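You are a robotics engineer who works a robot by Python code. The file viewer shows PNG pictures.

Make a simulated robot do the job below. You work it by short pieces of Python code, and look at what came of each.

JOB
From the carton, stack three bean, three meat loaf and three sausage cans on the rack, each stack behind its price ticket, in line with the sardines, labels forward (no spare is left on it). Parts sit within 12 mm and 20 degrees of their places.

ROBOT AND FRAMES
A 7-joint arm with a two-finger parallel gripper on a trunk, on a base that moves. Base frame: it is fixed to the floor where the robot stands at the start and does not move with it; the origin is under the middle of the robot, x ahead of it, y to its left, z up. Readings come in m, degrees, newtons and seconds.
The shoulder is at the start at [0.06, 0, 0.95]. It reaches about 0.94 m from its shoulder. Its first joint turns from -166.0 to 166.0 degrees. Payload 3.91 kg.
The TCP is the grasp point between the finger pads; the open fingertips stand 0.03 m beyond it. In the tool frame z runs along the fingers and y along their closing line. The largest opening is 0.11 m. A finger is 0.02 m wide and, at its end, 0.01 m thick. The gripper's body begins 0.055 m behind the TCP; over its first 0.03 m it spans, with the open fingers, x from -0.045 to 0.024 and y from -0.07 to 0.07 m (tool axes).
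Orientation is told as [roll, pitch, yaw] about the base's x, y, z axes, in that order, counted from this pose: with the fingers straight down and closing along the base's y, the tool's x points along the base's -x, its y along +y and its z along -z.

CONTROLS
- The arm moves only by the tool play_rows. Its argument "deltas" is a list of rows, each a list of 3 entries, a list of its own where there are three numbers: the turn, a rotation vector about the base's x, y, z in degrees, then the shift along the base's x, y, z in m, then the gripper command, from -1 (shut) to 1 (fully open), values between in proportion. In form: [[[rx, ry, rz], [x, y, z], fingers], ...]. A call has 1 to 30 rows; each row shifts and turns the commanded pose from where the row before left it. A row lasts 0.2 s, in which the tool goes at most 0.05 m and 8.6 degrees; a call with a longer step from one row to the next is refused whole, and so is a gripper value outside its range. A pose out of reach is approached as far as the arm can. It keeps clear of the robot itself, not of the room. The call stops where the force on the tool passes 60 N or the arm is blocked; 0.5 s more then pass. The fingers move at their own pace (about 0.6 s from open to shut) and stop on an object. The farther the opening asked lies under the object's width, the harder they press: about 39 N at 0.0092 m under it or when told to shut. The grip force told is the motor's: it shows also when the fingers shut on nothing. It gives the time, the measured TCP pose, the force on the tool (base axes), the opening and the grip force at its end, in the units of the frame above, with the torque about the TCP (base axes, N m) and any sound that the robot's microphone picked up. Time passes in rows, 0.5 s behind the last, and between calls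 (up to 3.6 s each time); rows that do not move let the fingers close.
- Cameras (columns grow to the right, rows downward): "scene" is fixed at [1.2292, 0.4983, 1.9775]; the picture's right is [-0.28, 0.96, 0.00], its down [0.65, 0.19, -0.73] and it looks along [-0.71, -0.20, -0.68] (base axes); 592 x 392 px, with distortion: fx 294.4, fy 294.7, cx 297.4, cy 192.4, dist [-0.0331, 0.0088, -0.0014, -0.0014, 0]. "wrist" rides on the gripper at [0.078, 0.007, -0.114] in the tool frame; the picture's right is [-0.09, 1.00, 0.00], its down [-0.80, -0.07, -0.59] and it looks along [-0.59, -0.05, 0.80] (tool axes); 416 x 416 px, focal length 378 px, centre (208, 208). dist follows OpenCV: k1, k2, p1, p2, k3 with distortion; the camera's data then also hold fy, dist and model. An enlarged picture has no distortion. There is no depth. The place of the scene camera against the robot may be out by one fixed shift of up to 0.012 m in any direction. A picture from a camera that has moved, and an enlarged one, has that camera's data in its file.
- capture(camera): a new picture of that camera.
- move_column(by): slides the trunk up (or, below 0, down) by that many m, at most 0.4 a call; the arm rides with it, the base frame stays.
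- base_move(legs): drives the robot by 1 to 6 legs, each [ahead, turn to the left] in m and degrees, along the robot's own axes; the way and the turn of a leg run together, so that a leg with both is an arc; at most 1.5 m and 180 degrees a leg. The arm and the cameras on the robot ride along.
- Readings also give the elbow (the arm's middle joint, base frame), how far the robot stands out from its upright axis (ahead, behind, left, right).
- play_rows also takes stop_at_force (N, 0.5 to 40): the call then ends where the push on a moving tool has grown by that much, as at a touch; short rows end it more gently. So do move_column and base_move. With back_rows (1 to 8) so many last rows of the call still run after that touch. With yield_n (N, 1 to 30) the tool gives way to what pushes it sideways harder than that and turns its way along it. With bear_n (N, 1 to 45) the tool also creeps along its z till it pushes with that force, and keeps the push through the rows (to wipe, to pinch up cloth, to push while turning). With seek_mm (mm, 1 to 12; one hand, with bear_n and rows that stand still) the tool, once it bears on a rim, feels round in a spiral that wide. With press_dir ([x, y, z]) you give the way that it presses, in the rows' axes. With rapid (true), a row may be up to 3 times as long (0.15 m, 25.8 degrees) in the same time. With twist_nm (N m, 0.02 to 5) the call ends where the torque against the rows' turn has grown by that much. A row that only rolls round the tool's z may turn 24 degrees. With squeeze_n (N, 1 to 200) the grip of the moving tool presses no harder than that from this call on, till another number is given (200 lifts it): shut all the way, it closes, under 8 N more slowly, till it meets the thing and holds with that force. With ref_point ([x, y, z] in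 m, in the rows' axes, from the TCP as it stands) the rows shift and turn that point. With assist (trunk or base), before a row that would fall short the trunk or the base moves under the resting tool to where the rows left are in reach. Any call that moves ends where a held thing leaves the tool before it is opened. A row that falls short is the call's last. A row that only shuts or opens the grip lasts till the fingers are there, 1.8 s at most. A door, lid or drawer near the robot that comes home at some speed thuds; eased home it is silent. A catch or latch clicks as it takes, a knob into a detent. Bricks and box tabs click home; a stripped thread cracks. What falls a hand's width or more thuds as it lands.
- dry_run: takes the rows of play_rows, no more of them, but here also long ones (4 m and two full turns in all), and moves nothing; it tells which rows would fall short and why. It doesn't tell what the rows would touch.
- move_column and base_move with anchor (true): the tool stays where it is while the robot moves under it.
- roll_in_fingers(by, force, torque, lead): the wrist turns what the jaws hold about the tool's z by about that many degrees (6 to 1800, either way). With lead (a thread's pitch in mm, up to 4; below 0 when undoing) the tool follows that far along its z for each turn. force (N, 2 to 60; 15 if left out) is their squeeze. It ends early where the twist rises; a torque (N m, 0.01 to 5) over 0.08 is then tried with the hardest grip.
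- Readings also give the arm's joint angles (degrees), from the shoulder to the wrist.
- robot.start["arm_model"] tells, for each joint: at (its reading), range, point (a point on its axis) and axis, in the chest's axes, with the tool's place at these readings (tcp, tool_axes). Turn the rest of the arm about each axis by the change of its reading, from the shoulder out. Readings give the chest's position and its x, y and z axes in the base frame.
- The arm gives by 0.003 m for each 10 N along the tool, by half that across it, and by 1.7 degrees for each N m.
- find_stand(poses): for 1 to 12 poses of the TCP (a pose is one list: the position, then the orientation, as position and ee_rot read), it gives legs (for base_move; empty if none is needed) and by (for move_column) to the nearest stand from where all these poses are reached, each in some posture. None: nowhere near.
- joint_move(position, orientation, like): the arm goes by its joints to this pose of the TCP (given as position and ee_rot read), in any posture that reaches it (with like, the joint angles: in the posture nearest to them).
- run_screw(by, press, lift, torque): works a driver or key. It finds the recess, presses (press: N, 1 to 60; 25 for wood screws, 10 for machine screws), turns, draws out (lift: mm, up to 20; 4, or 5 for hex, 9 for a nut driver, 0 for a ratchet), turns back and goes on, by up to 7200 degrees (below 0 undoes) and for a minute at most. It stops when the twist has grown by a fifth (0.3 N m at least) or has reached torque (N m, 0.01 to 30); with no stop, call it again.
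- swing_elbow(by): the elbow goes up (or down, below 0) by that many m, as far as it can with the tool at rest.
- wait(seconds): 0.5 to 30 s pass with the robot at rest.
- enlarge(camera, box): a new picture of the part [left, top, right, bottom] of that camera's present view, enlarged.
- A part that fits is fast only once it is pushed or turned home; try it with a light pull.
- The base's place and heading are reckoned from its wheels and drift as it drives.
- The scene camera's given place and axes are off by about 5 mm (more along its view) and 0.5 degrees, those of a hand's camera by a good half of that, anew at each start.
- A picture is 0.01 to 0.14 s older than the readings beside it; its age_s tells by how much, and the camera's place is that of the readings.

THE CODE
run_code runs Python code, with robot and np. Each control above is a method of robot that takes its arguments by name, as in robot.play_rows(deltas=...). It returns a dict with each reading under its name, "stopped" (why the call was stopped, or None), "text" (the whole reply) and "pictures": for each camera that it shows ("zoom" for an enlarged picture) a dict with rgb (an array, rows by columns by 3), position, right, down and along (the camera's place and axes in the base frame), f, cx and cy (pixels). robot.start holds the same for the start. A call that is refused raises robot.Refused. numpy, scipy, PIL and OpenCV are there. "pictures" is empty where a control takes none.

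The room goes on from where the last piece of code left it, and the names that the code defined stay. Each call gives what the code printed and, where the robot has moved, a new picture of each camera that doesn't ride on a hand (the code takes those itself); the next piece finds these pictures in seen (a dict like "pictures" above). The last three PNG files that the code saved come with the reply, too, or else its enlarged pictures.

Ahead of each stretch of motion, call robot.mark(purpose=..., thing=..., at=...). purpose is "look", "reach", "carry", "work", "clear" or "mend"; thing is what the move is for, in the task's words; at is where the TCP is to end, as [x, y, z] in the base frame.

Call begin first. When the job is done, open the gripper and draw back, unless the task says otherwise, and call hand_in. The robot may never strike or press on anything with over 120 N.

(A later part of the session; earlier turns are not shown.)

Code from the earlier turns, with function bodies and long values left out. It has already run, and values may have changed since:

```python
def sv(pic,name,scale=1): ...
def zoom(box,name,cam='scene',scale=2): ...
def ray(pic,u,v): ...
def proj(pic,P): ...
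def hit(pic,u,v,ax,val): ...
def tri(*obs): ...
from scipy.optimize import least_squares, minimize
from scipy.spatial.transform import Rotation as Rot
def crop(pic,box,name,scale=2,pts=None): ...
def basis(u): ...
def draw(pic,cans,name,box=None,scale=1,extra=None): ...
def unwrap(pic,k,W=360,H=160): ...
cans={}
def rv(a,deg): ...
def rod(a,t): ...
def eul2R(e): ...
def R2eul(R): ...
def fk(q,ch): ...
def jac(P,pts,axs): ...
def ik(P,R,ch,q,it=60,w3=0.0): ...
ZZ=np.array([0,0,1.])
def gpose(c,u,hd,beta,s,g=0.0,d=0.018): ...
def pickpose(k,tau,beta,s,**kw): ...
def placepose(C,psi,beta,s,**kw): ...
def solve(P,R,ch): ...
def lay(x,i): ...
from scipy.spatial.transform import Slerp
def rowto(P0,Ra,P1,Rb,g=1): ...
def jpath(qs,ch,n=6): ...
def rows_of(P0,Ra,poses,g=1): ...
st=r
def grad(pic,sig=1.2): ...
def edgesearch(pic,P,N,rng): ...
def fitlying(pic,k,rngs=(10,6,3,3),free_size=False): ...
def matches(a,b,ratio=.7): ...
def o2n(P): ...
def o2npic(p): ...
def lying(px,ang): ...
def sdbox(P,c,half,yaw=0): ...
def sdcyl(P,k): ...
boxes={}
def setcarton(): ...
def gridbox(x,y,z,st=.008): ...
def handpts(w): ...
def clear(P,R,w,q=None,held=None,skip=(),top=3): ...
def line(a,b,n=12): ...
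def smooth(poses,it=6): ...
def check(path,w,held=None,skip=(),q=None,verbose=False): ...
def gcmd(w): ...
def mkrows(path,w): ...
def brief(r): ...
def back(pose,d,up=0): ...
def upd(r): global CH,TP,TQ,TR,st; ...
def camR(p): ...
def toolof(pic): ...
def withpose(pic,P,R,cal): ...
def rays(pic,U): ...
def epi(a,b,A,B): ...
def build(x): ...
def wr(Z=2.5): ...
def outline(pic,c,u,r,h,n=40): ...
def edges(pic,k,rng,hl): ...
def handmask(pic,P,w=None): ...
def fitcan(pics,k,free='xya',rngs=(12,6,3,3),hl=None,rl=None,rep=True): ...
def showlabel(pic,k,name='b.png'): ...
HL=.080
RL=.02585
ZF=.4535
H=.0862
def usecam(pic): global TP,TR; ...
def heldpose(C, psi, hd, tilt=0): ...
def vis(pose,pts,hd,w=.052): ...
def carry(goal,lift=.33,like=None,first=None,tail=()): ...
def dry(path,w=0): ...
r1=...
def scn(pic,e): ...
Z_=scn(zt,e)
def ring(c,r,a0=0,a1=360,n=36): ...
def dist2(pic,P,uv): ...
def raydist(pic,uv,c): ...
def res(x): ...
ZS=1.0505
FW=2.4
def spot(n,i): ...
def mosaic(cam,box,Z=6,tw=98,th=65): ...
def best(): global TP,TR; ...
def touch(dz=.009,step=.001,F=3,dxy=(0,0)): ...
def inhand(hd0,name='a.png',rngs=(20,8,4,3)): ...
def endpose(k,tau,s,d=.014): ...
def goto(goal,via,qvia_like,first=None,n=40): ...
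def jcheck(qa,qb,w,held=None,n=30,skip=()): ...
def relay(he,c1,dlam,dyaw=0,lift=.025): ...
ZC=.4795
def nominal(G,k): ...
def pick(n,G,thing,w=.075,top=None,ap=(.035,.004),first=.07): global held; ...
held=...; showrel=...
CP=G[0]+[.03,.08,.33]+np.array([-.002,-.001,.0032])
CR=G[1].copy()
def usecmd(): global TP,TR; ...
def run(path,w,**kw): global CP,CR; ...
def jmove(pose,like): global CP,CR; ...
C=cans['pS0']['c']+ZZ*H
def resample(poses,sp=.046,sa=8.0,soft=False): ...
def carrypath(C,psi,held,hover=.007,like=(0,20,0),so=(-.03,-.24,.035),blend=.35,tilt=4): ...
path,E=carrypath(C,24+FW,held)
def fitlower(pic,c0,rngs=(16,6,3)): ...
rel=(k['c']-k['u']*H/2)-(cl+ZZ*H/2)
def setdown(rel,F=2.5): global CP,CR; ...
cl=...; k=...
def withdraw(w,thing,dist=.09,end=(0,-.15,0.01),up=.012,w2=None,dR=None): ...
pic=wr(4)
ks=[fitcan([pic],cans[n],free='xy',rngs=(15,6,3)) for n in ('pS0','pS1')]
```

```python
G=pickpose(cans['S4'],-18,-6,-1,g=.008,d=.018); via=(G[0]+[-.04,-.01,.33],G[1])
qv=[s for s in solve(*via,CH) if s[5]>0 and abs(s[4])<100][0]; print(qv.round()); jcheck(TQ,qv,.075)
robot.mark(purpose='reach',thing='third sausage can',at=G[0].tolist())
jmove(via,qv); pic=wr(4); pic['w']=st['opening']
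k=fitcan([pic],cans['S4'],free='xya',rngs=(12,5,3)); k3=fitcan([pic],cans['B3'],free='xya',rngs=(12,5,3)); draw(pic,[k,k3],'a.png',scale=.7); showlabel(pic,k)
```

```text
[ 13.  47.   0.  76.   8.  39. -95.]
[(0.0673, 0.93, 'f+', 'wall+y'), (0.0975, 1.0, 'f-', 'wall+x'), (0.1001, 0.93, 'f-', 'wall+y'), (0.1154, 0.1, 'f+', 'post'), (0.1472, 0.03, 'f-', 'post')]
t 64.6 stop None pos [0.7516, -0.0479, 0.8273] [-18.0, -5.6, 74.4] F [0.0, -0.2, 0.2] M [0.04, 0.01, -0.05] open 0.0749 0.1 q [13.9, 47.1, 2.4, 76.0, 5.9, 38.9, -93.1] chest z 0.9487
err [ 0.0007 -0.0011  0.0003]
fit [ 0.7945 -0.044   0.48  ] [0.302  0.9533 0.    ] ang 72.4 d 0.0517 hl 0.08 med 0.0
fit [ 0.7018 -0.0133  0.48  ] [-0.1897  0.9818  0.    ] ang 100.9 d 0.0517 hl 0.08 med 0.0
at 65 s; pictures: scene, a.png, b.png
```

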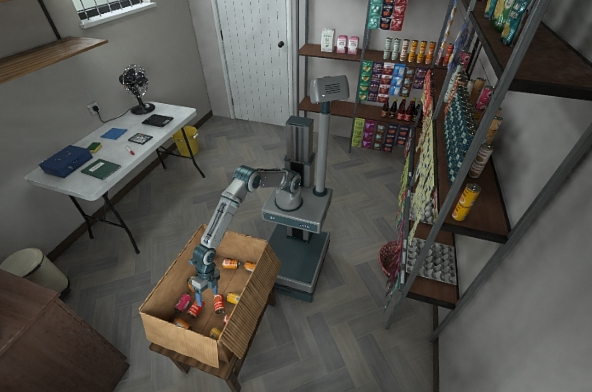

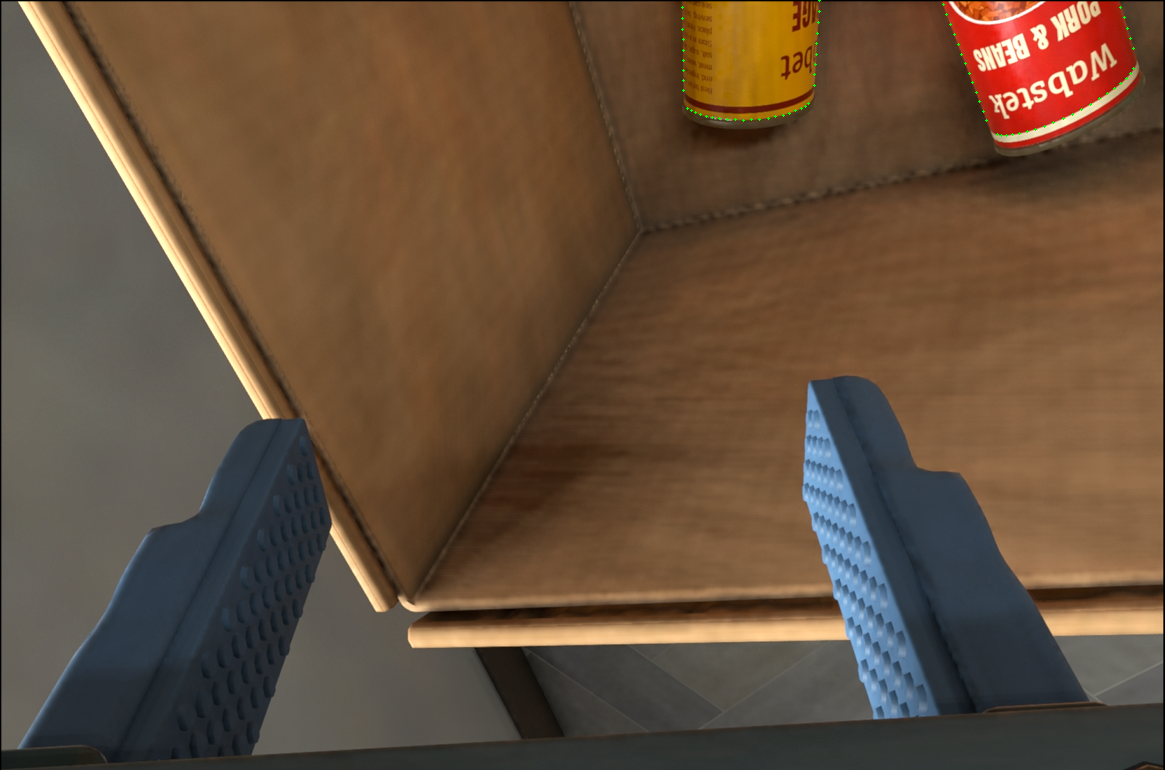

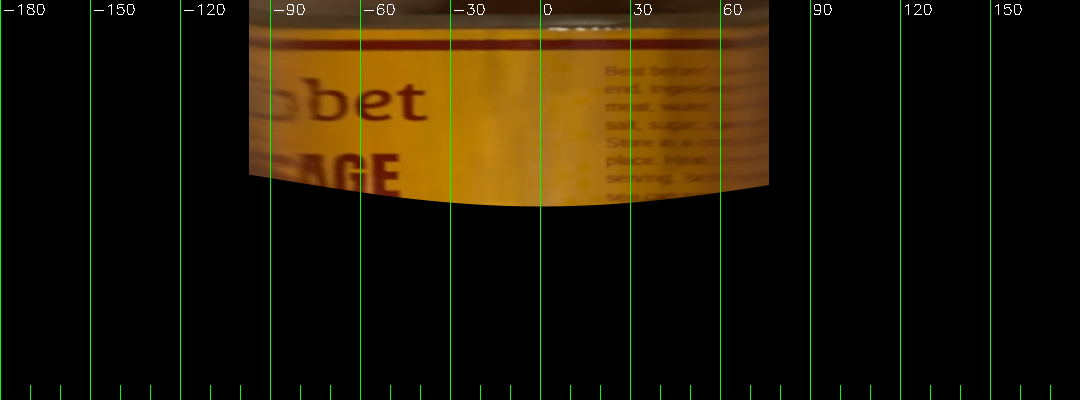

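```python
print('corner',hit(pic,640/.7,230/.7,2,ZF),hit(pic,1100/.7,141/.7,2,ZF),'rim',hit(pic,415/.7,598/.7,2,.731),hit(pic,1100/.7,586/.7,2,.731))
def pick(n,G,thing,w=.075,top=None,ap=(.035,.004),first=(0,0,.07),go=True):
    global held
    usecmd(); a=(TP,TR); m=back(G,*ap)
    down=resample(smooth([a]+(line(a,m,14) if np.linalg.norm(m[0]-TP)>.02 else [])+line(m,G,5),4),sp=.046,soft=True)
    held=nominal(G,cans[n]); ww=list(np.linspace(st['opening'],w,3))[1:]+[w]*(len(down)-2); q=check(down,ww,skip=[n])
    u1=(G[0]+np.array(first),G[1]); up=resample(smooth([G]+line(G,u1,4)+line(u1,top,12),4),sp=.046); check(up,.052,held,skip=[n,'floor'],q=q)
    if not dry(down+up,.07) or not go: return
    robot.mark(purpose='reach',thing=thing,at=G[0].tolist()); r=run(down+[G],list(ww)+[0])
    if r['stopped'] or not .049<r['opening']<.054: print('CHECK GRIP'); return
    usecmd(); robot.mark(purpose='carry',thing=thing,at=top[0].tolist()); run(up,0); return True
cans['S4']=dict(k,r=.0264,h=H); cans['S4']['c'][2]=ZC
G=pickpose(cans['S4'],-18,-7,-1,g=.008,d=.019)
pick('S4',G,'third sausage can',w=.064,top=(G[0]+[-.07,-.01,.33],G[1]),ap=(.025,.012),first=(-.005,-.005,.07),go=False)
```

```text
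corner [0.8811 0.0455 0.4535] [0.6825 0.0572 0.4535] rim [0.8676 0.0343 0.731 ] [0.6903 0.0481 0.731 ]
n 10 q end [ 12  90   2  45   9  27 -96] max dq 6.0 clear [(0.0015, 9, 'f+', 'floor'), (0.0116, 9, 'f+', 'B3'), (0.0197, 9, 'j6', 'wall+y'), (0.0224, 9, 'body', 'B3'), (0.0337, 7, 'f-', 'wall+x')]
n 9 q end [ 14  43   1  84  10  35 -98] max dq 7.0 clear [(0.0219, 0, 'j6', 'wall+y'), (0.0252, 0, 'f+', 'B3'), (0.0307, 0, 'held', 'B3'), (0.0365, 0, 'f-', 'wall+x'), (0.041, 1, 'body', 'wall+y')]
dry: every row is in reach
at 65 s; pictures: scene
```

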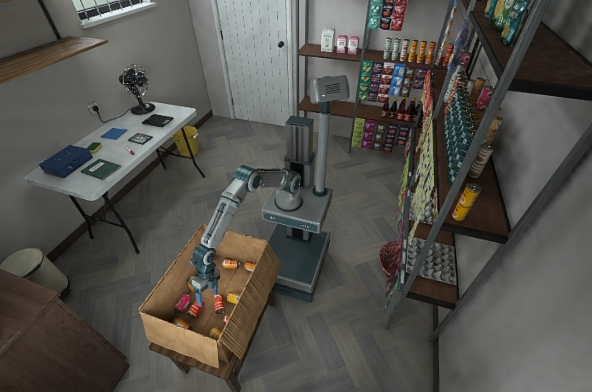

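```python
if pick('S4',G,'third sausage can',w=.064,top=(G[0]+[-.07,-.01,.33],G[1]),ap=(.025,.012),first=(-.005,-.005,.07)):
    del cans['S4']; pic,k,held=inhand(held); showrel(pic,k)
```

```text
n 10 q end [ 12  90   2  45   9  27 -96] max dq 6.0 clear [(0.0015, 9, 'f+', 'floor'), (0.0116, 9, 'f+', 'B3'), (0.0197, 9, 'j6', 'wall+y'), (0.0224, 9, 'body', 'B3'), (0.0337, 7, 'f-', 'wall+x')]
n 9 q end [ 14  43   1  84  10  35 -98] max dq 7.0 clear [(0.0219, 0, 'j6', 'wall+y'), (0.0252, 0, 'f+', 'B3'), (0.0307, 0, 'held', 'B3'), (0.0365, 0, 'f-', 'wall+x'), (0.041, 1, 'body', 'wall+y')]
dry: every row is in reach
t 68.0 stop None pos [0.7912, -0.0376, 0.4973] [-18.0, -6.3, 74.4] F [1.3, -1.7, 0.5] M [-0.08, 0.01, 0.07] open 0.0515 39.4 q [12.1, 90.1, 3.2, 44.7, 6.2, 27.2, -94.1] chest z 0.9485
err [ 0.0005 -0.0008 -0.0001] [-0.31  0.22 -0.18] to cmd [ 0.0005 -0.0008 -0.0001]
t 70.3 stop None pos [0.7228, -0.0474, 0.8263] [-18.0, -6.7, 74.4] F [0.3, 0.7, -1.3] M [0.0, 0.0, -0.01] open 0.0515 39.8 q [16.8, 43.5, 4.8, 83.4, 6.0, 35.4, -94.5] chest z 0.9491
err [ 0.0021 -0.0006 -0.0011] [ 0.08  0.11 -0.18] to cmd [ 0.0021 -0.0006 -0.0011]
fit [ 0.7257 -0.0572  0.8094] [ 0.3218  0.9466 -0.0218] ang 71.2 d 0.0517 hl 0.08 med 0.11
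in hand [ 0.0106 -0.0005  0.0177] [-0.9887 -0.0087  0.1496] beta -8.6
at 70 s; pictures: scene, a.png, b.png
```

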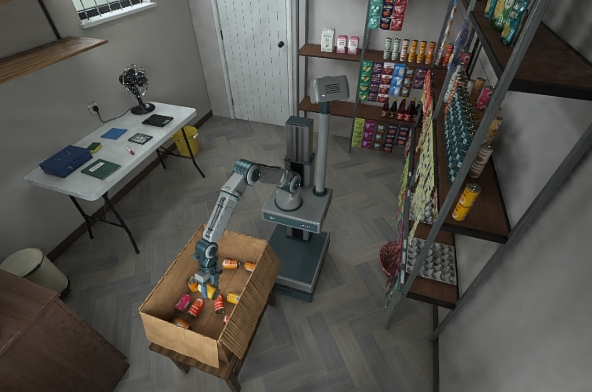

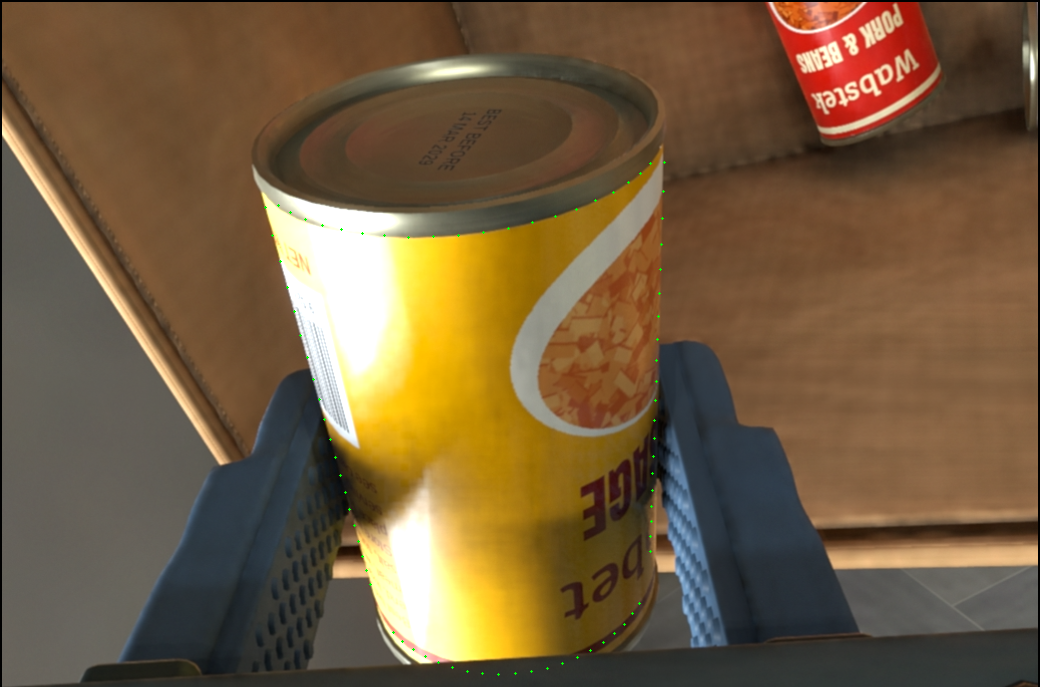

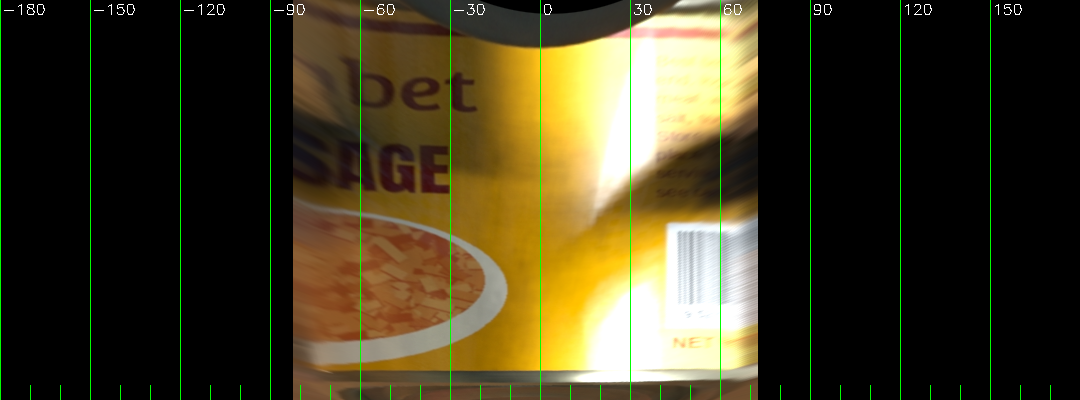

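```python
un=np.array([-np.cos(np.radians(6.5)),0,np.sin(np.radians(6.5))])
k=fitcan([pic],dict(c=pic['TP']+pic['TR']@held['c'],u=pic['TR']@un),free='xyz',rngs=(10,5,3)); held=dict(held,c=pic['TR'].T@(k['c']-pic['TP']),u=un); print(held); draw(pic,[k],'a.png')
print('sachet top',tri((r1,1467,445),(Z_,533/2,98/2)),'sachet low',hit(r1,1452,5,1,.85))
boxes['sachets']=([-.26,.875,.8],[.325,.018,.247],-2.4)   # front near y 0.845 at its end
boxes['wire']=([0,.862,1.025],[.325,.006,.021],-2.4)
def stroke(C,p1,p2,b1,b2,g1,g2,d1,d2,n=24):
    return [placepose(C,p1+(p2-p1)*t,b1+(b2-b1)*t,-1,g=g1+(g2-g1)*t,d=d1+(d2-d1)*t) for t in np.linspace(0,1,n+1)]
for C in ([.15,.895,ZS+H/2],[.14,.893,ZS+H/2]):
    cans['tmp']=dict(c=np.array(C),u=ZZ,r=.0264,h=H)
    sk=stroke(C,-34,55,-6.5,14,.008,.008,.019,.016); q=min(solve(*sk[0],CH),key=lambda s:abs(s[4]-70)); print(q.round()); check(sk,.072,q=q,skip=['tmp'])
del cans['tmp']
```

```text
fit [ 0.7256 -0.0559  0.8101] [0.3033 0.9529 0.0104] ang 72.3 d 0.0517 hl 0.08 med 0.23
{'c': array([ 0.0093, -0.0002,  0.017 ]), 'u': array([-0.9936,  0.    ,  0.1132]), 'r': 0.0264, 'h': 0.0862}
sachet top (array([0.0639, 0.8466, 1.049 ]), [0.0014, 0.0014]) sachet low [0.0634 0.85   0.9607]
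[ -76.   44.    0.   72.  116.   59. -126.]
10 [0.149 0.877 1.102] [-102   34  -21   87  164   29 -159] 0.0317 [(0.0333, 'f-', 'pS0'), (0.0389, 'body', 'shelf')]
11 [0.148 0.878 1.102] [-116   38  -40   87  164   27 -147] 0.0355 [(0.0342, 'f-', 'pS0'), (0.0374, 'body', 'shelf')]
12 [0.147 0.878 1.103] [-126   44  -56   86  164   24 -133] 0.0203 [(0.0355, 'f-', 'pS0'), (0.036, 'body', 'shelf')]
13 [0.146 0.878 1.103] [-130   49  -64   85  164   20 -124] 0.0095 [(0.035, 'body', 'shelf'), (0.037, 'f-', 'pS0')]
14 [0.145 0.879 1.103] [-133   51  -68   84  164   16 -119] 0.0051 [(0.0344, 'body', 'shelf'), (0.0375, 'body', 'sachets')]
15 [0.144 0.879 1.103] [-134   53  -70   82  164   10 -116] 0.0027 [(0.0345, 'body', 'shelf'), (0.038, 'body', 'sachets')]
n 25 q end [-119   54  -42   49  138  -51  -96] max dq 20.0 clear [(0.0118, 24, 'cam', 'sachets'), (0.0145, 0, 'body', 'shelf'), (0.0191, 0, 'body', 'wire'), (0.0199, 24, 'cam', 'shelf'), (0.0217, 24, 'cam', 'wire')]
[ -77.   43.    0.   74.  117.   59. -127.]
9 [0.14  0.875 1.102] [ -94   33   -9   88  164   31 -163] 0.008 [(0.038, 'body', 'shelf'), (0.0409, 'f+', 'shelf')]
10 [0.139 0.875 1.102] [-106   34  -25   88  164   29 -157] 0.0365 [(0.0406, 'body', 'shelf'), (0.0407, 'f+', 'shelf')]
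11 [0.138 0.876 1.102] [-120   39  -45   88  164   27 -144] 0.0353 [(0.0386, 'body', 'sachets'), (0.0389, 'body', 'shelf')]
12 [0.137 0.876 1.103] [-128   45  -59   87  164   24 -130] 0.0186 [(0.037, 'body', 'sachets'), (0.0373, 'body', 'shelf')]
13 [0.136 0.876 1.103] [-132   49  -66   86  164   20 -122] 0.0087 [(0.036, 'body', 'shelf'), (0.0364, 'body', 'sachets')]
14 [0.135 0.877 1.103] [-134   52  -70   84  164   15 -118] 0.0048 [(0.0352, 'body', 'shelf'), (0.0367, 'body', 'sachets')]
15 [0.134 0.877 1.103] [-135   54  -71   83  164   10 -115] 0.0025 [(0.0349, 'body', 'shelf'), (0.0377, 'body', 'sachets')]
n 25 q end [-120   54  -41   49  137  -52  -96] max dq 20.0 clear [(0.0142, 24, 'cam', 'sachets'), (0.0147, 0, 'body', 'shelf'), (0.0193, 0, 'body', 'wire'), (0.0195, 24, 'body', 'sd0'), (0.0223, 24, 'cam', 'shelf')]
at 70 s; pictures: a.png
```

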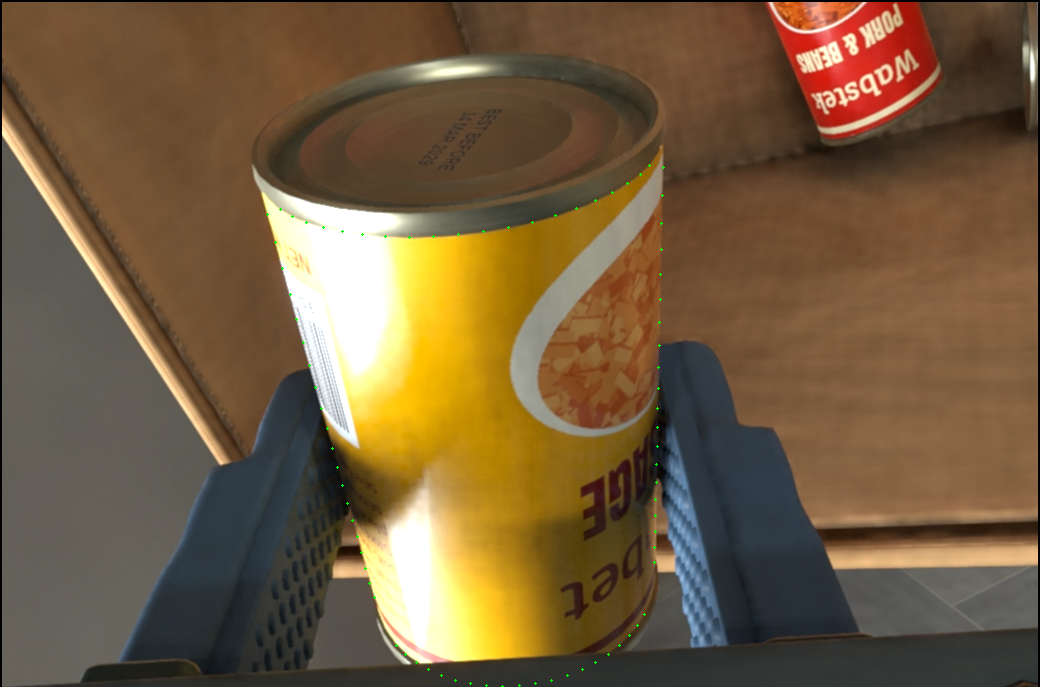

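```python
k=fitcan([pic],k,free='xyzb',rngs=(10,5,3,2)); held=dict(held,c=pic['TR'].T@(k['c']-pic['TP']),u=pic['TR'].T@k['u']); print(held)
def stroke(C,p1,p2,b1,b2,g1,g2,d1,d2,bump=0,n=24):
    return [placepose(C,p1+(p2-p1)*t,b1+(b2-b1)*t+bump*np.sin(np.pi*t),-1,g=g1+(g2-g1)*t,d=d1+(d2-d1)*t) for t in np.linspace(0,1,n+1)]
CT=np.array([.145,.893,ZS+H/2]); usecmd()
path,E=carrypath(CT,-33,held,like=(90,40,-100),so=(.10,-.22,.05),tilt=8); q=check(path,.052,held,verbose=True)
for bump in (0,12,22):
    sk=resample(stroke(CT,-33,55,-8.6,15,.008,.008,.019,.016,bump)); print('bump',bump)
    for q3 in (0,30,50):
        qq=q.copy(); 
        for _ in range(12): qq[2]+=(q3-qq[2])*.3; qq=ik(*E,CH,qq)[0]
        print(qq.round(),end=' '); check(sk,.072,q=qq)
    dry(path[1::2]+sk)
```

```text
fit [ 0.7255 -0.056   0.8102] [0.3033 0.9529 0.0078] ang 72.3 d 0.0517 hl 0.08 med 0.07
{'c': array([ 0.0094, -0.0002,  0.0169]), 'u': array([-0.9933,  0.0008,  0.1157]), 'r': 0.0264, 'h': 0.0862}
0 [ 0.716 -0.017  0.835] [ 16  41   6  86   8  35 -95] 0.0 [(0.0617, 'held', 'wall+y'), (0.0741, 'f+', 'wall+y')]
1 [0.707 0.028 0.847] [ 15  39   9  89  11  36 -96] 0.0 [(0.0654, 'held', 'wall+y'), (0.0696, 'f+', 'wall+y')]
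2 [0.697 0.073 0.859] [ 14  36  11  92  14  37 -97] 0.0 [(0.0712, 'held', 'wall+y'), (0.0796, 'f+', 'wall+y')]
3 [0.685 0.117 0.872] [ 12  34  13  95  18  38 -99] 0.0 [(0.0781, 'held', 'wall+y'), (0.1036, 'f+', 'wall+y')]
4 [0.671 0.16  0.885] [  11   32   14   97   22   39 -100] 0.0 [(0.1006, 'held', 'wall+y'), (0.1394, 'f+', 'wall+y')]
5 [0.654 0.203 0.898] [   9   30   16   99   27   40 -102] 0.0 [(0.1363, 'held', 'wall+y'), (0.1793, 'f+', 'wall+y')]
6 [0.636 0.244 0.912] [   7   28   17  101   32   41 -104] 0.0 [(0.1768, 'held', 'wall+y'), (0.2124, 'cam', 'wall+y')]
7 [0.616 0.285 0.927] [   5   26   18  103   37   42 -106] 0.0 [(0.219, 'held', 'wall+y'), (0.2249, 'cam', 'wall+y')]
8 [0.594 0.324 0.942] [   2   24   19  105   42   44 -108] 0.0 [(0.2415, 'cam', 'wall+y'), (0.2608, 'held', 'wall+y')]
9 [0.571 0.362 0.958] [  -1   22   19  106   48   45 -110] 0.0 [(0.2611, 'cam', 'wall+y'), (0.2828, 'upper', 'wall-x')]
10 [0.545 0.399 0.974] [  -4   20   19  108   53   47 -112] 0.0 [(0.2832, 'cam', 'wall+y'), (0.2851, 'upper', 'wall-x')]
11 [0.518 0.434 0.991] [  -8   19   19  109   59   48 -114] 0.0 [(0.2873, 'upper', 'wall-x'), (0.2896, 'upper', 'wall+y')]
12 [0.49  0.468 1.008] [ -12   17   19  110   64   50 -115] 0.0 [(0.2894, 'upper', 'wall-x'), (0.2916, 'upper', 'wall+y')]
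13 [0.46  0.5   1.026] [ -16   16   18  111   70   51 -117] 0.0 [(0.2913, 'upper', 'wall-x'), (0.2936, 'upper', 'wall+y')]
14 [0.429 0.531 1.045] [ -20   15   18  111   75   53 -118] 0.0 [(0.2723, 'held', 'wire'), (0.2725, 'held', 'post')]
15 [0.396 0.559 1.064] [ -24   14   18  112   81   54 -120] 0.0 [(0.2362, 'held', 'post'), (0.2376, 'held', 'wire')]
16 [0.363 0.586 1.085] [ -29   13   17  112   87   56 -122] 0.0 [(0.2048, 'held', 'post'), (0.21, 'held', 'shelf')]
17 [0.328 0.611 1.106] [ -34   12   17  112   93   57 -123] 0.0 [(0.1799, 'held', 'post'), (0.1926, 'held', 'shelf')]
18 [0.293 0.635 1.127] [ -38   12   17  112   99   58 -125] 0.0 [(0.1594, 'held', 'post'), (0.1664, 'f-', 'post')]
19 [0.26  0.665 1.142] [ -44   14   17  109  105   59 -127] 0.0 [(0.1376, 'f-', 'post'), (0.1381, 'held', 'post')]
20 [0.238 0.707 1.144] [ -49   19   16  104  108   59 -130] 0.0 [(0.1032, 'f-', 'post'), (0.1075, 'held', 'shelf')]
21 [0.222 0.751 1.138] [ -55   26   15   97  109   60 -130] 0.0 [(0.0651, 'held', 'shelf'), (0.0687, 'held', 'wire')]
22 [0.204 0.795 1.131] [ -60   32   14   89  110   59 -130] 0.0 [(0.0317, 'held', 'shelf'), (0.0364, 'held', 'wire')]
23 [0.181 0.836 1.125] [ -65   37   12   81  111   57 -129] 0.0 [(0.0243, 'held', 'shelf'), (0.0288, 'held', 'wire')]
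24 [0.165 0.862 1.121] [ -69   40   11   76  112   55 -128] 0.0 [(0.0198, 'held', 'shelf'), (0.0243, 'held', 'wire')]
25 [0.157 0.874 1.113] [ -71   42    9   74  113   55 -128] 0.0 [(0.0122, 'held', 'shelf'), (0.0168, 'held', 'wire')]
26 [0.155 0.878 1.108] [ -72   43    8   73  114   55 -128] 0.0 [(0.007, 'held', 'shelf'), (0.0124, 'held', 'wire')]
n 27 q end [ -72   43    8   73  114   55 -128] max dq 8.0 clear [(0.007, 26, 'held', 'shelf'), (0.0124, 26, 'held', 'wire'), (0.023, 26, 'body', 'shelf'), (0.0276, 26, 'body', 'wire'), (0.0448, 23, 'body', 'post')]
bump 0
[ -76.   43.    1.   73.  117.   58. -126.] 4 [0.144 0.875 1.102] [-100   33  -17   88  164   31 -161] 0.0335 [(0.0384, 'f-', 'pS0'), (0.039, 'body', 'shelf')]
5 [0.142 0.876 1.102] [-124   42  -51   87  164   26 -141] 0.0468 [(0.0367, 'body', 'shelf'), (0.0378, 'body', 'sachets')]
6 [0.14  0.877 1.103] [-133   52  -69   85  164   18 -119] 0.0078 [(0.0347, 'body', 'shelf'), (0.0362, 'body', 'sachets')]
n 13 q end [-121   56  -47   48  145  -50 -100] max dq 35.0 clear [(0.015, 0, 'body', 'shelf'), (0.015, 12, 'cam', 'sachets'), (0.0196, 0, 'body', 'wire'), (0.0222, 12, 'body', 'sd0'), (0.0228, 12, 'cam', 'shelf')]
[ -61.   45.   28.   73.  105.   47. -132.] 4 [0.144 0.875 1.102] [ -97   33  -12   88  164   31 -165] 0.0418 [(0.0384, 'f-', 'pS0'), (0.039, 'body', 'shelf')]
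5 [0.142 0.876 1.102] [-123   41  -50   87  164   26 -142] 0.0528 [(0.0367, 'body', 'shelf'), (0.0378, 'body', 'sachets')]
6 [0.14  0.877 1.103] [-133   52  -69   85  164   18 -119] 0.008 [(0.0347, 'body', 'shelf'), (0.0362, 'body', 'sachets')]
n 13 q end [-121   56  -47   48  145  -50 -100] max dq 38.0 clear [(0.015, 0, 'body', 'shelf'), (0.015, 12, 'cam', 'sachets'), (0.0196, 0, 'body', 'wire'), (0.0222, 12, 'body', 'sd0'), (0.0228, 12, 'cam', 'shelf')]
[ -52.   50.   45.   73.   96.   38. -134.] 4 [0.144 0.875 1.102] [ -96   33  -12   88  164   31 -165] 0.0432 [(0.0384, 'f-', 'pS0'), (0.039, 'body', 'shelf')]
5 [0.142 0.876 1.102] [-123   41  -50   88  164   26 -143] 0.0534 [(0.0367, 'body', 'shelf'), (0.0378, 'body', 'sachets')]
6 [0.14  0.877 1.103] [-133   52  -69   85  164   18 -119] 0.008 [(0.0347, 'body', 'shelf'), (0.0362, 'body', 'sachets')]
n 13 q end [-121   56  -47   48  145  -50 -100] max dq 38.0 clear [(0.015, 0, 'body', 'shelf'), (0.015, 12, 'cam', 'sachets'), (0.0196, 0, 'body', 'wire'), (0.0222, 12, 'body', 'sd0'), (0.0228, 12, 'cam', 'shelf')]
dry: every row is in reach
bump 12
[ -76.   43.    1.   73.  117.   58. -126.] n 14 q end [-120   55  -44   48  142  -51  -98] max dq 16.0 clear [(0.015, 13, 'cam', 'sachets'), (0.017, 0, 'body', 'shelf'), (0.0217, 0, 'body', 'wire'), (0.0222, 13, 'body', 'sd0'), (0.0228, 13, 'cam', 'shelf')]
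[ -61.   45.   28.   73.  105.   47. -132.] n 14 q end [-120   55  -44   48  142  -51  -98] max dq 22.0 clear [(0.015, 13, 'cam', 'sachets'), (0.017, 0, 'body', 'shelf'), (0.0217, 0, 'body', 'wire'), (0.0222, 13, 'body', 'sd0'), (0.0228, 13, 'cam', 'shelf')]
[ -52.   50.   45.   73.   96.   38. -134.] n 14 q end [-120   55  -44   48  142  -51  -98] max dq 23.0 clear [(0.015, 13, 'cam', 'sachets'), (0.017, 0, 'body', 'shelf'), (0.0217, 0, 'body', 'wire'), (0.0222, 13, 'body', 'sd0'), (0.0228, 13, 'cam', 'shelf')]
dry: every row is in reach
bump 22
[ -76.   43.    1.   73.  117.   58. -126.] n 15 q end [-126   62  -68   48  -10   47   70] max dq 38.0 clear [(0.015, 14, 'cam', 'sachets'), (0.0181, 0, 'body', 'shelf'), (0.0222, 14, 'body', 'sd0'), (0.0227, 0, 'body', 'wire'), (0.0228, 14, 'cam', 'shelf')]
[ -61.   45.   28.   73.  105.   47. -132.] n 15 q end [-104   49   -2   48  104  -64  -89] max dq 18.0 clear [(0.015, 14, 'cam', 'sachets'), (0.0181, 0, 'body', 'shelf'), (0.0222, 14, 'body', 'sd0'), (0.0227, 0, 'body', 'wire'), (0.0228, 14, 'cam', 'shelf')]
[ -52.   50.   45.   73.   96.   38. -134.] n 15 q end [-105   49   -5   48  107  -63  -89] max dq 12.0 clear [(0.015, 14, 'cam', 'sachets'), (0.0181, 0, 'body', 'shelf'), (0.0222, 14, 'body', 'sd0'), (0.0227, 0, 'body', 'wire'), (0.0228, 14, 'cam', 'shelf')]
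dry: every row is in reach
at 70 s; pictures: scene
```

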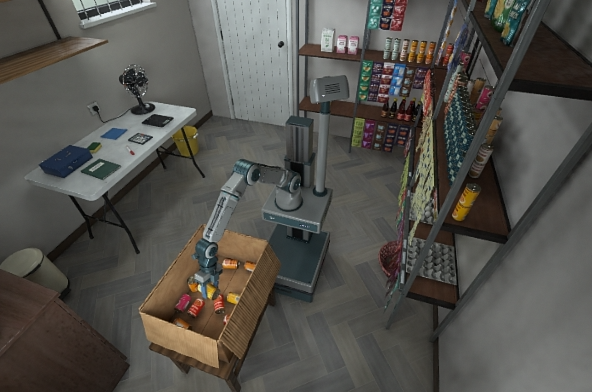

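```python
usecmd(); path,E=carrypath(CT,-33,held,hover=.006,like=(90,40,-100),so=(.10,-.22,.05),tilt=8)
robot.mark(purpose='carry',thing='third sausage can, to regrip it with its label forward',at=(E[0]-ZZ*.006).tolist())
run(path,0); pic=wr(); pic['w']=.052; best()
k=fitcan([pic],dict(c=pic['TP']+pic['TR']@held['c'],u=pic['TR']@held['u']),free='xyzb',rngs=(5,3,2)); print(pic['TR'].T@(k['c']-pic['TP']),pic['TR'].T@k['u']); draw(pic,[k],'a.png')
over=TP+TR@held['c']-CT; print(over)
setdown(np.array([0,0,over[2]])); print(TP+TR@held['c']-CT)
```

```text
t 76.3 stop None pos [0.1548, 0.8792, 1.1072] [179.1, -83.4, -56.0] F [-0.3, -0.2, -1.8] M [-0.03, -0.02, -0.01] open 0.0515 39.7 q [-44.7, 57.9, 62.9, 73.6, 82.0, 27.9, -133.6] chest z 0.9514
err [0.0002 0.0013 0.0002] [-0.07  0.02  0.1 ] to cmd [0.0002 0.0013 0.0002]
cam-read [-0.001   0.002   0.0007] fk-read [ 0.0012 -0.0014  0.0016] rot [-0.16 -0.07 -0.14]
fit [0.1438 0.8968 1.1011] [-0.0009 -0.      1.    ] ang -178.7 d 0.0517 hl 0.08 med 0.11
[ 0.0088 -0.0002  0.0176] [-0.9937  0.003   0.1123]
[0.     0.002  0.0069]
t 78.1 stop stopped in row 7: the force on the tool changed by as much as was asked; the commanded pose now lies on the row's line, as far along as the tool got pos [0.1549, 0.8788, 1.1] [179.0, -83.4, -56.0] F [-0.6, -0.8, -1.4] M [-0.01, -0.03, 0.02] open 0.0515 38.9 q [-44.8, 58.6, 63.0, 73.7, 82.2, 27.8, -134.6] chest z 0.9513
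cam-read [-0.0029  0.0023  0.0019] fk-read [0.0004 0.0003 0.0021] rot [-0.15 -0.11 -0.01]
[-0.001   0.0021  0.0004]
at 78 s; pictures: scene, a.png
```

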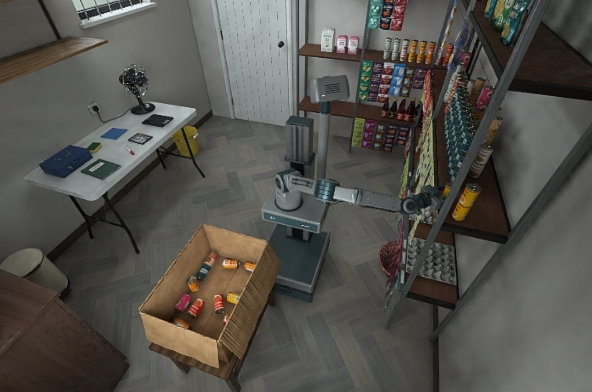

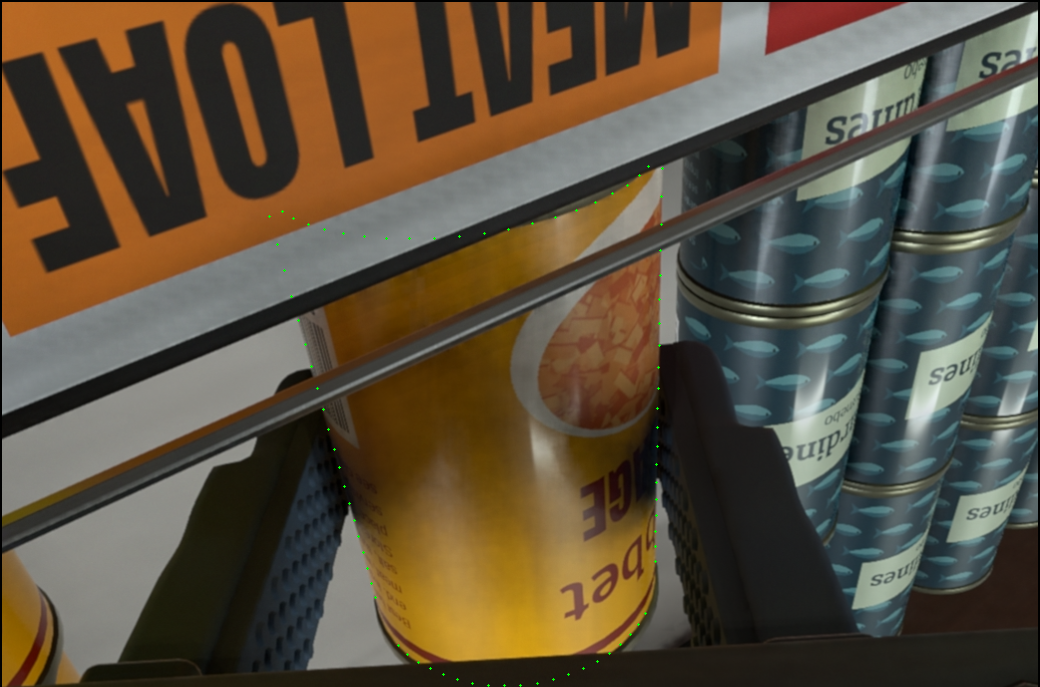

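```python
CTm=TP+TR@held['c']; CTm[2]=ZS+H/2; cans['tmp']=dict(c=CTm,u=ZZ,r=.0264,h=H)
def emu(path,w3=0):
    q=TQ.copy();qs=[q]
    for P,R in path: q,e=ik(P,R,CH,q,w3=w3,it=15);qs.append(q)
    qs=np.array(qs); print('emu end',q.round(),'max dq',np.abs(np.diff(qs,axis=0)).max().round(),'J5',qs[:,4].min().round(),qs[:,4].max().round())
for bump in (0,8,14,20):
    sk=stroke(CTm,-33,55,-6.5,15,.008,.008,.0165,.016,bump); sk[0]=(TP,TR); sk=resample(sk,soft=True); print(bump,end=' '); emu(sk)
sk=stroke(CTm,-33,55,-6.5,15,.008,.008,.0165,.016,10); sk[0]=(TP,TR); G=sk[-1]; sk=resample(sk,soft=True); check(sk,.08)
if dry(sk,.08):
    robot.mark(purpose='reach',thing='third sausage can, regrip',at=G[0].tolist())
    run([(TP,TR)]+sk,.08); pic=wr(); pic['w']=st['opening']; k=fitcan([pic],cans['tmp'],free='xyz',rngs=(25,10,4,3)); draw(pic,[k],'a.png'); showrel(pic,k); print('in tool',pic['TR'].T@(k['c']-pic['TP']))
```

```text
0 emu end [-125.   61.  -64.   48.  164.  -48. -107.] max dq 39.0 J5 82.0 164.0
8 emu end [-125.   61.  -64.   48.  164.  -48. -107.] max dq 32.0 J5 82.0 164.0
14 emu end [-125.   61.  -64.   48.  164.  -48. -107.] max dq 24.0 J5 82.0 164.0
20 emu end [-122.   57.  -53.   48.  151.  -50. -102.] max dq 22.0 J5 82.0 153.0
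5 [0.142 0.879 1.105] [-105   33  -22   82  164   11 -153] 0.0021 [(0.0136, 'f+', 'tmp'), (0.0136, 'f-', 'tmp')]
n 14 q end [-119   54  -41   48  138  -52  -97] max dq 30.0 clear [(0.013, 13, 'cam', 'sachets'), (0.0136, 0, 'f+', 'tmp'), (0.0136, 0, 'f-', 'tmp'), (0.0199, 13, 'body', 'sd0'), (0.02, 0, 'body', 'shelf')]
dry: every row is in reach
t 83.3 stop None pos [0.1313, 0.884, 1.1053] [0.0, -75.1, 34.8] F [-0.4, -0.2, 0.2] M [0.02, -0.01, -0.03] open 0.0794 0.2 q [-89.3, 52.9, 36.3, 48.5, 76.0, -76.9, -88.6] chest z 0.9511
err [-0.     -0.0023 -0.0004] [ 0.06 -0.08 -0.2 ] to cmd [-0.     -0.0023 -0.0004]
fit [0.1465 0.8969 1.0938] [0. 0. 1.] ang 0.0 d 0.0517 hl 0.08 med 0.1
in tool [ 0.0083 -0.0005  0.0205]
at 83 s; pictures: scene, a.png, b.png
```

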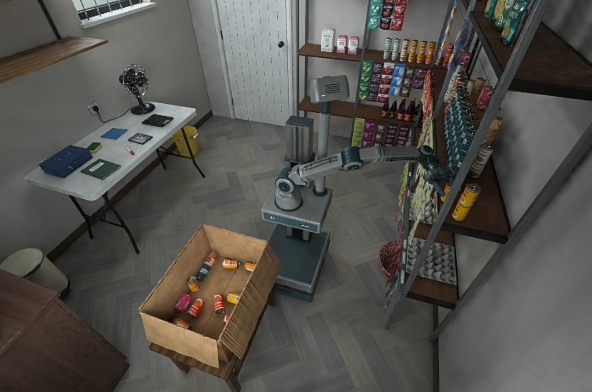

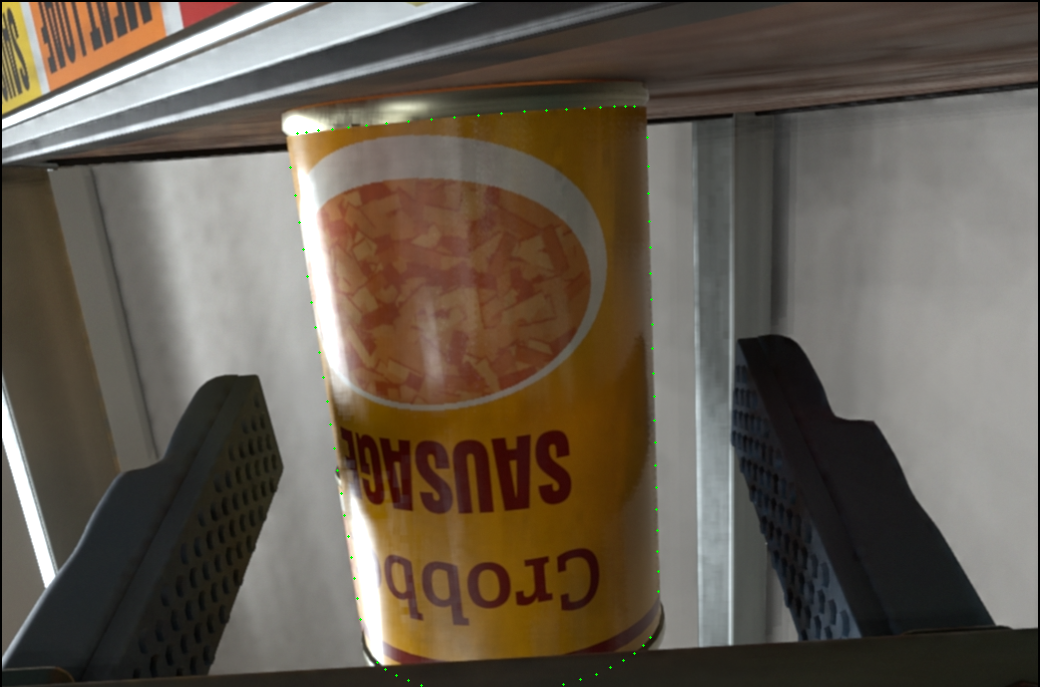

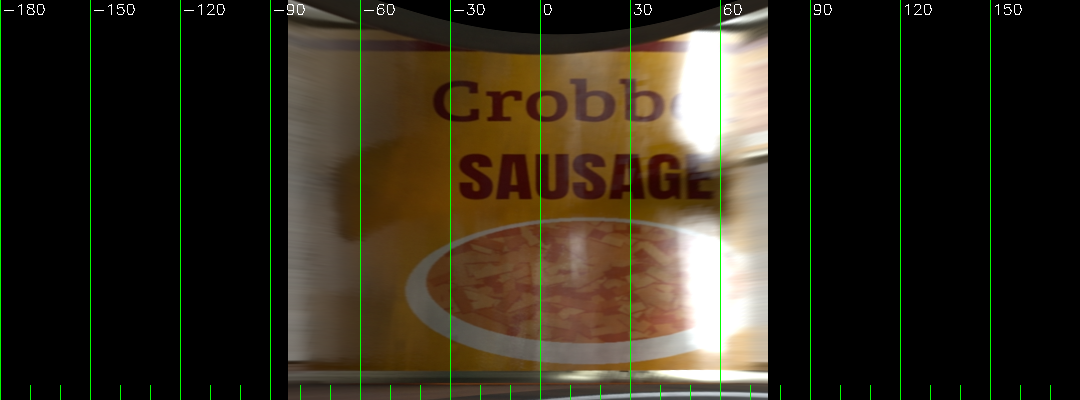

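```python
del cans['tmp']
usecmd(); a=(TP+TR[:,2]*.002,TR); held=dict(c=pic['TR'].T@(k['c']-pic['TP'])-[0,0,.002],u=pic['TR'].T@ZZ,r=.0264,h=H); held['c'][1]=0
C=np.r_[(cans['pS1']['c'][:2]*2+cans['pS0']['c'][:2])/3,ZS+2.5*H+.0005]; psi=20
c0=a[0]+a[1]@held['c']
dense=[a]+line(a,heldpose(c0+[0.003,-.002,.05],50,held),5); dense+=line(dense[-1],heldpose([.185,.90,C[2]+.025],28,held),10); dense+=line(dense[-1],heldpose(C+[-.006,-.006,.022],psi,held),6); E=heldpose(C+ZZ*.007,psi,held)
path=resample(smooth(smooth(dense,5)+line(dense[-1],E,2),1),sp=.04,soft=True); check(path,.052,held)
if dry([a]+path):
    robot.mark(purpose='reach',thing='third sausage can, regrip',at=a[0].tolist()); r=run([a,a],[.07,0])
    if .049<r['opening']<.054:
        robot.mark(purpose='carry',thing='third sausage can',at=(E[0]-ZZ*.007).tolist()); usecmd(); run(path,0)
        pic,k,hd=inhand(held,rngs=(12,5,3)); cl=fitlower(pic,cans['pS1']['c']); rel=(k['c']-k['u']*H/2)-(cl+ZZ*H/2); print('rel',rel); best(); print('to cmd',TP-CP)
```

```text
n 10 q end [ -82   51   21   16  141  -42 -159] max dq 15.0 clear [(0.0072, 9, 'held', 'pS1'), (0.0175, 9, 'body', 'post'), (0.0215, 0, 'held', 'shelf'), (0.024, 0, 'body', 'sd0'), (0.0271, 0, 'held', 'wire')]
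dry: every row is in reach
t 84.6 stop None pos [0.1336, 0.8862, 1.1045] [-0.4, -74.8, 35.7] F [0.0, -0.1, 0.3] M [0.01, 0.0, -0.02] open 0.0518 38.5 q [-88.9, 52.9, 36.4, 48.8, 76.0, -76.3, -88.6] chest z 0.9511
err [ 0.0007 -0.0012 -0.0007] [-0.2   0.1   0.31] to cmd [ 0.0007 -0.0012 -0.0007]
t 87.6 stop None pos [0.2436, 0.9187, 1.288] [-0.4, -74.9, 70.6] F [0.2, 0.5, -1.4] M [-0.04, 0.02, 0.02] open 0.0518 39.5 q [-76.3, 54.2, 65.3, 17.0, 96.3, -46.9, -154.9] chest z 0.9529
err [ 0.0006 -0.001   0.0017] [-0.11  0.09  0.17] to cmd [ 0.0006 -0.001   0.0017]
fit [0.2483 0.9362 1.2773] [-0.0012  0.0004  1.    ] ang 163.1 d 0.0517 hl 0.08 med 0.09
in hand [ 0.0069 -0.0002  0.0184] [-0.9655 -0.0002 -0.2605] beta 15.1
lower [0.2474 0.9348 1.1801] n 1 0 res 0.0
rel [0.0009 0.0013 0.011 ]
cam-read [-0.001   0.0025  0.0007] fk-read [0.0005 0.0002 0.0011] rot [ 0.01  0.02 -0.15]
to cmd [0.0002 0.0003 0.0023]
at 88 s; pictures: scene, a.png
```

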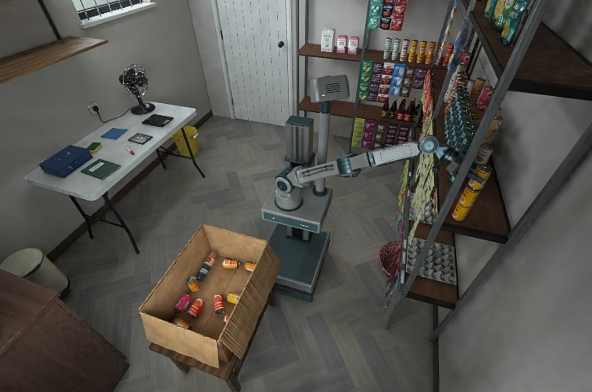

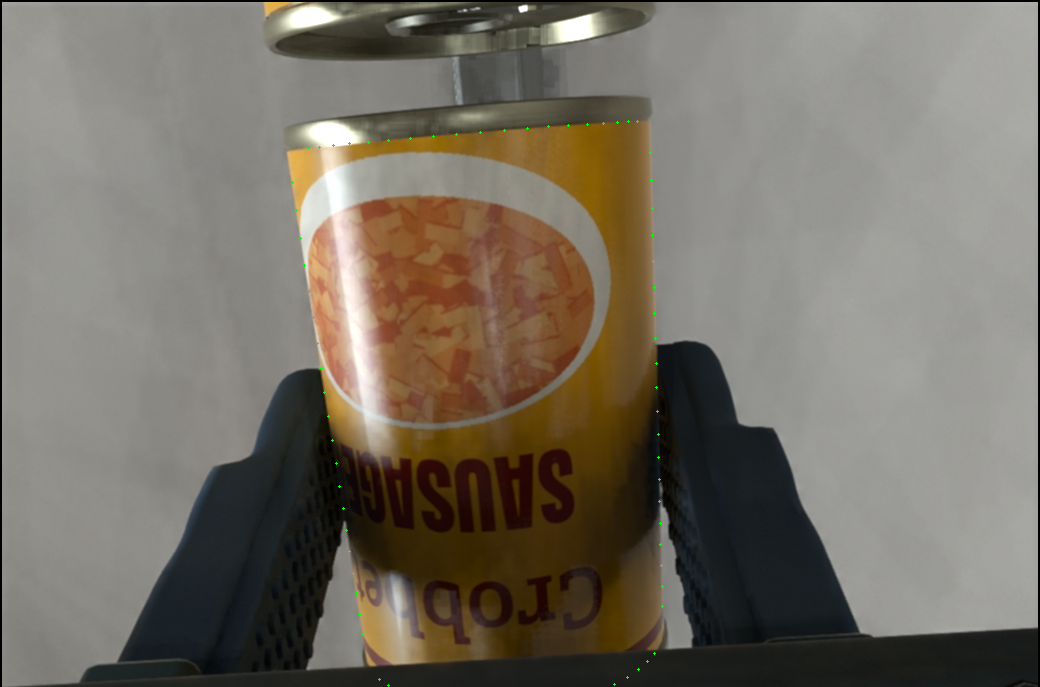

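```python
def rimxy(pic,uL,uR,r_=.0265):
    o,a=ray(pic,*uL);_,b=ray(pic,*uR); a=a[:2]/np.linalg.norm(a[:2]);b=b[:2]/np.linalg.norm(b[:2]); m=(a+b)/np.linalg.norm(a+b); return o[:2]+m*r_/np.sin(np.arccos(a@b)/2)
lo=rimxy(pic,(263,30),(656,8)); hi=rimxy(pic,(283.5,140),(653,108)); print(lo,hi,hi-lo,k['c'])
d=hi-lo; d=np.clip(d,-.003,.003)*.6
setdown(np.array([d[0],d[1],.010])); pic,k,hd=inhand(held,rngs=(12,5,3)); cl=fitlower(pic,cans['pS1']['c']); print('rel',(k['c']-k['u']*H/2)-(cl+ZZ*H/2))
```

```text
[0.2473 0.9348] [0.2488 0.9376] [0.0014 0.0029] [0.2483 0.9362 1.2773]
t 89.4 stop stopped in row 7: the force on the tool changed by as much as was asked; the commanded pose now lies on the row's line, as far along as the tool got pos [0.243, 0.9192, 1.2777] [-0.1, -74.9, 70.2] F [0.9, -0.6, -0.9] M [-0.01, -0.01, 0.01] open 0.0518 39.0 q [-70.8, 51.7, 64.0, 28.3, 94.7, -44.8, -146.3] chest z 0.9526
cam-read [-0.0001 -0.0005  0.0007] fk-read [ 0.0001 -0.0017  0.0012] rot [ 0.18 -0.02 -0.11]
fit [0.2485 0.9337 1.2671] [-0.0014 -0.0047  1.    ] ang -106.8 d 0.0517 hl 0.08 med 0.07
in hand [ 0.0068 -0.0002  0.0184] [-0.965   0.0001 -0.2623] beta 15.2
lower [0.2492 0.9346 1.1803] n 20 18 res 0.21
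rel [-0.0006 -0.0007  0.0005]
at 89 s; pictures: scene, a.png
```

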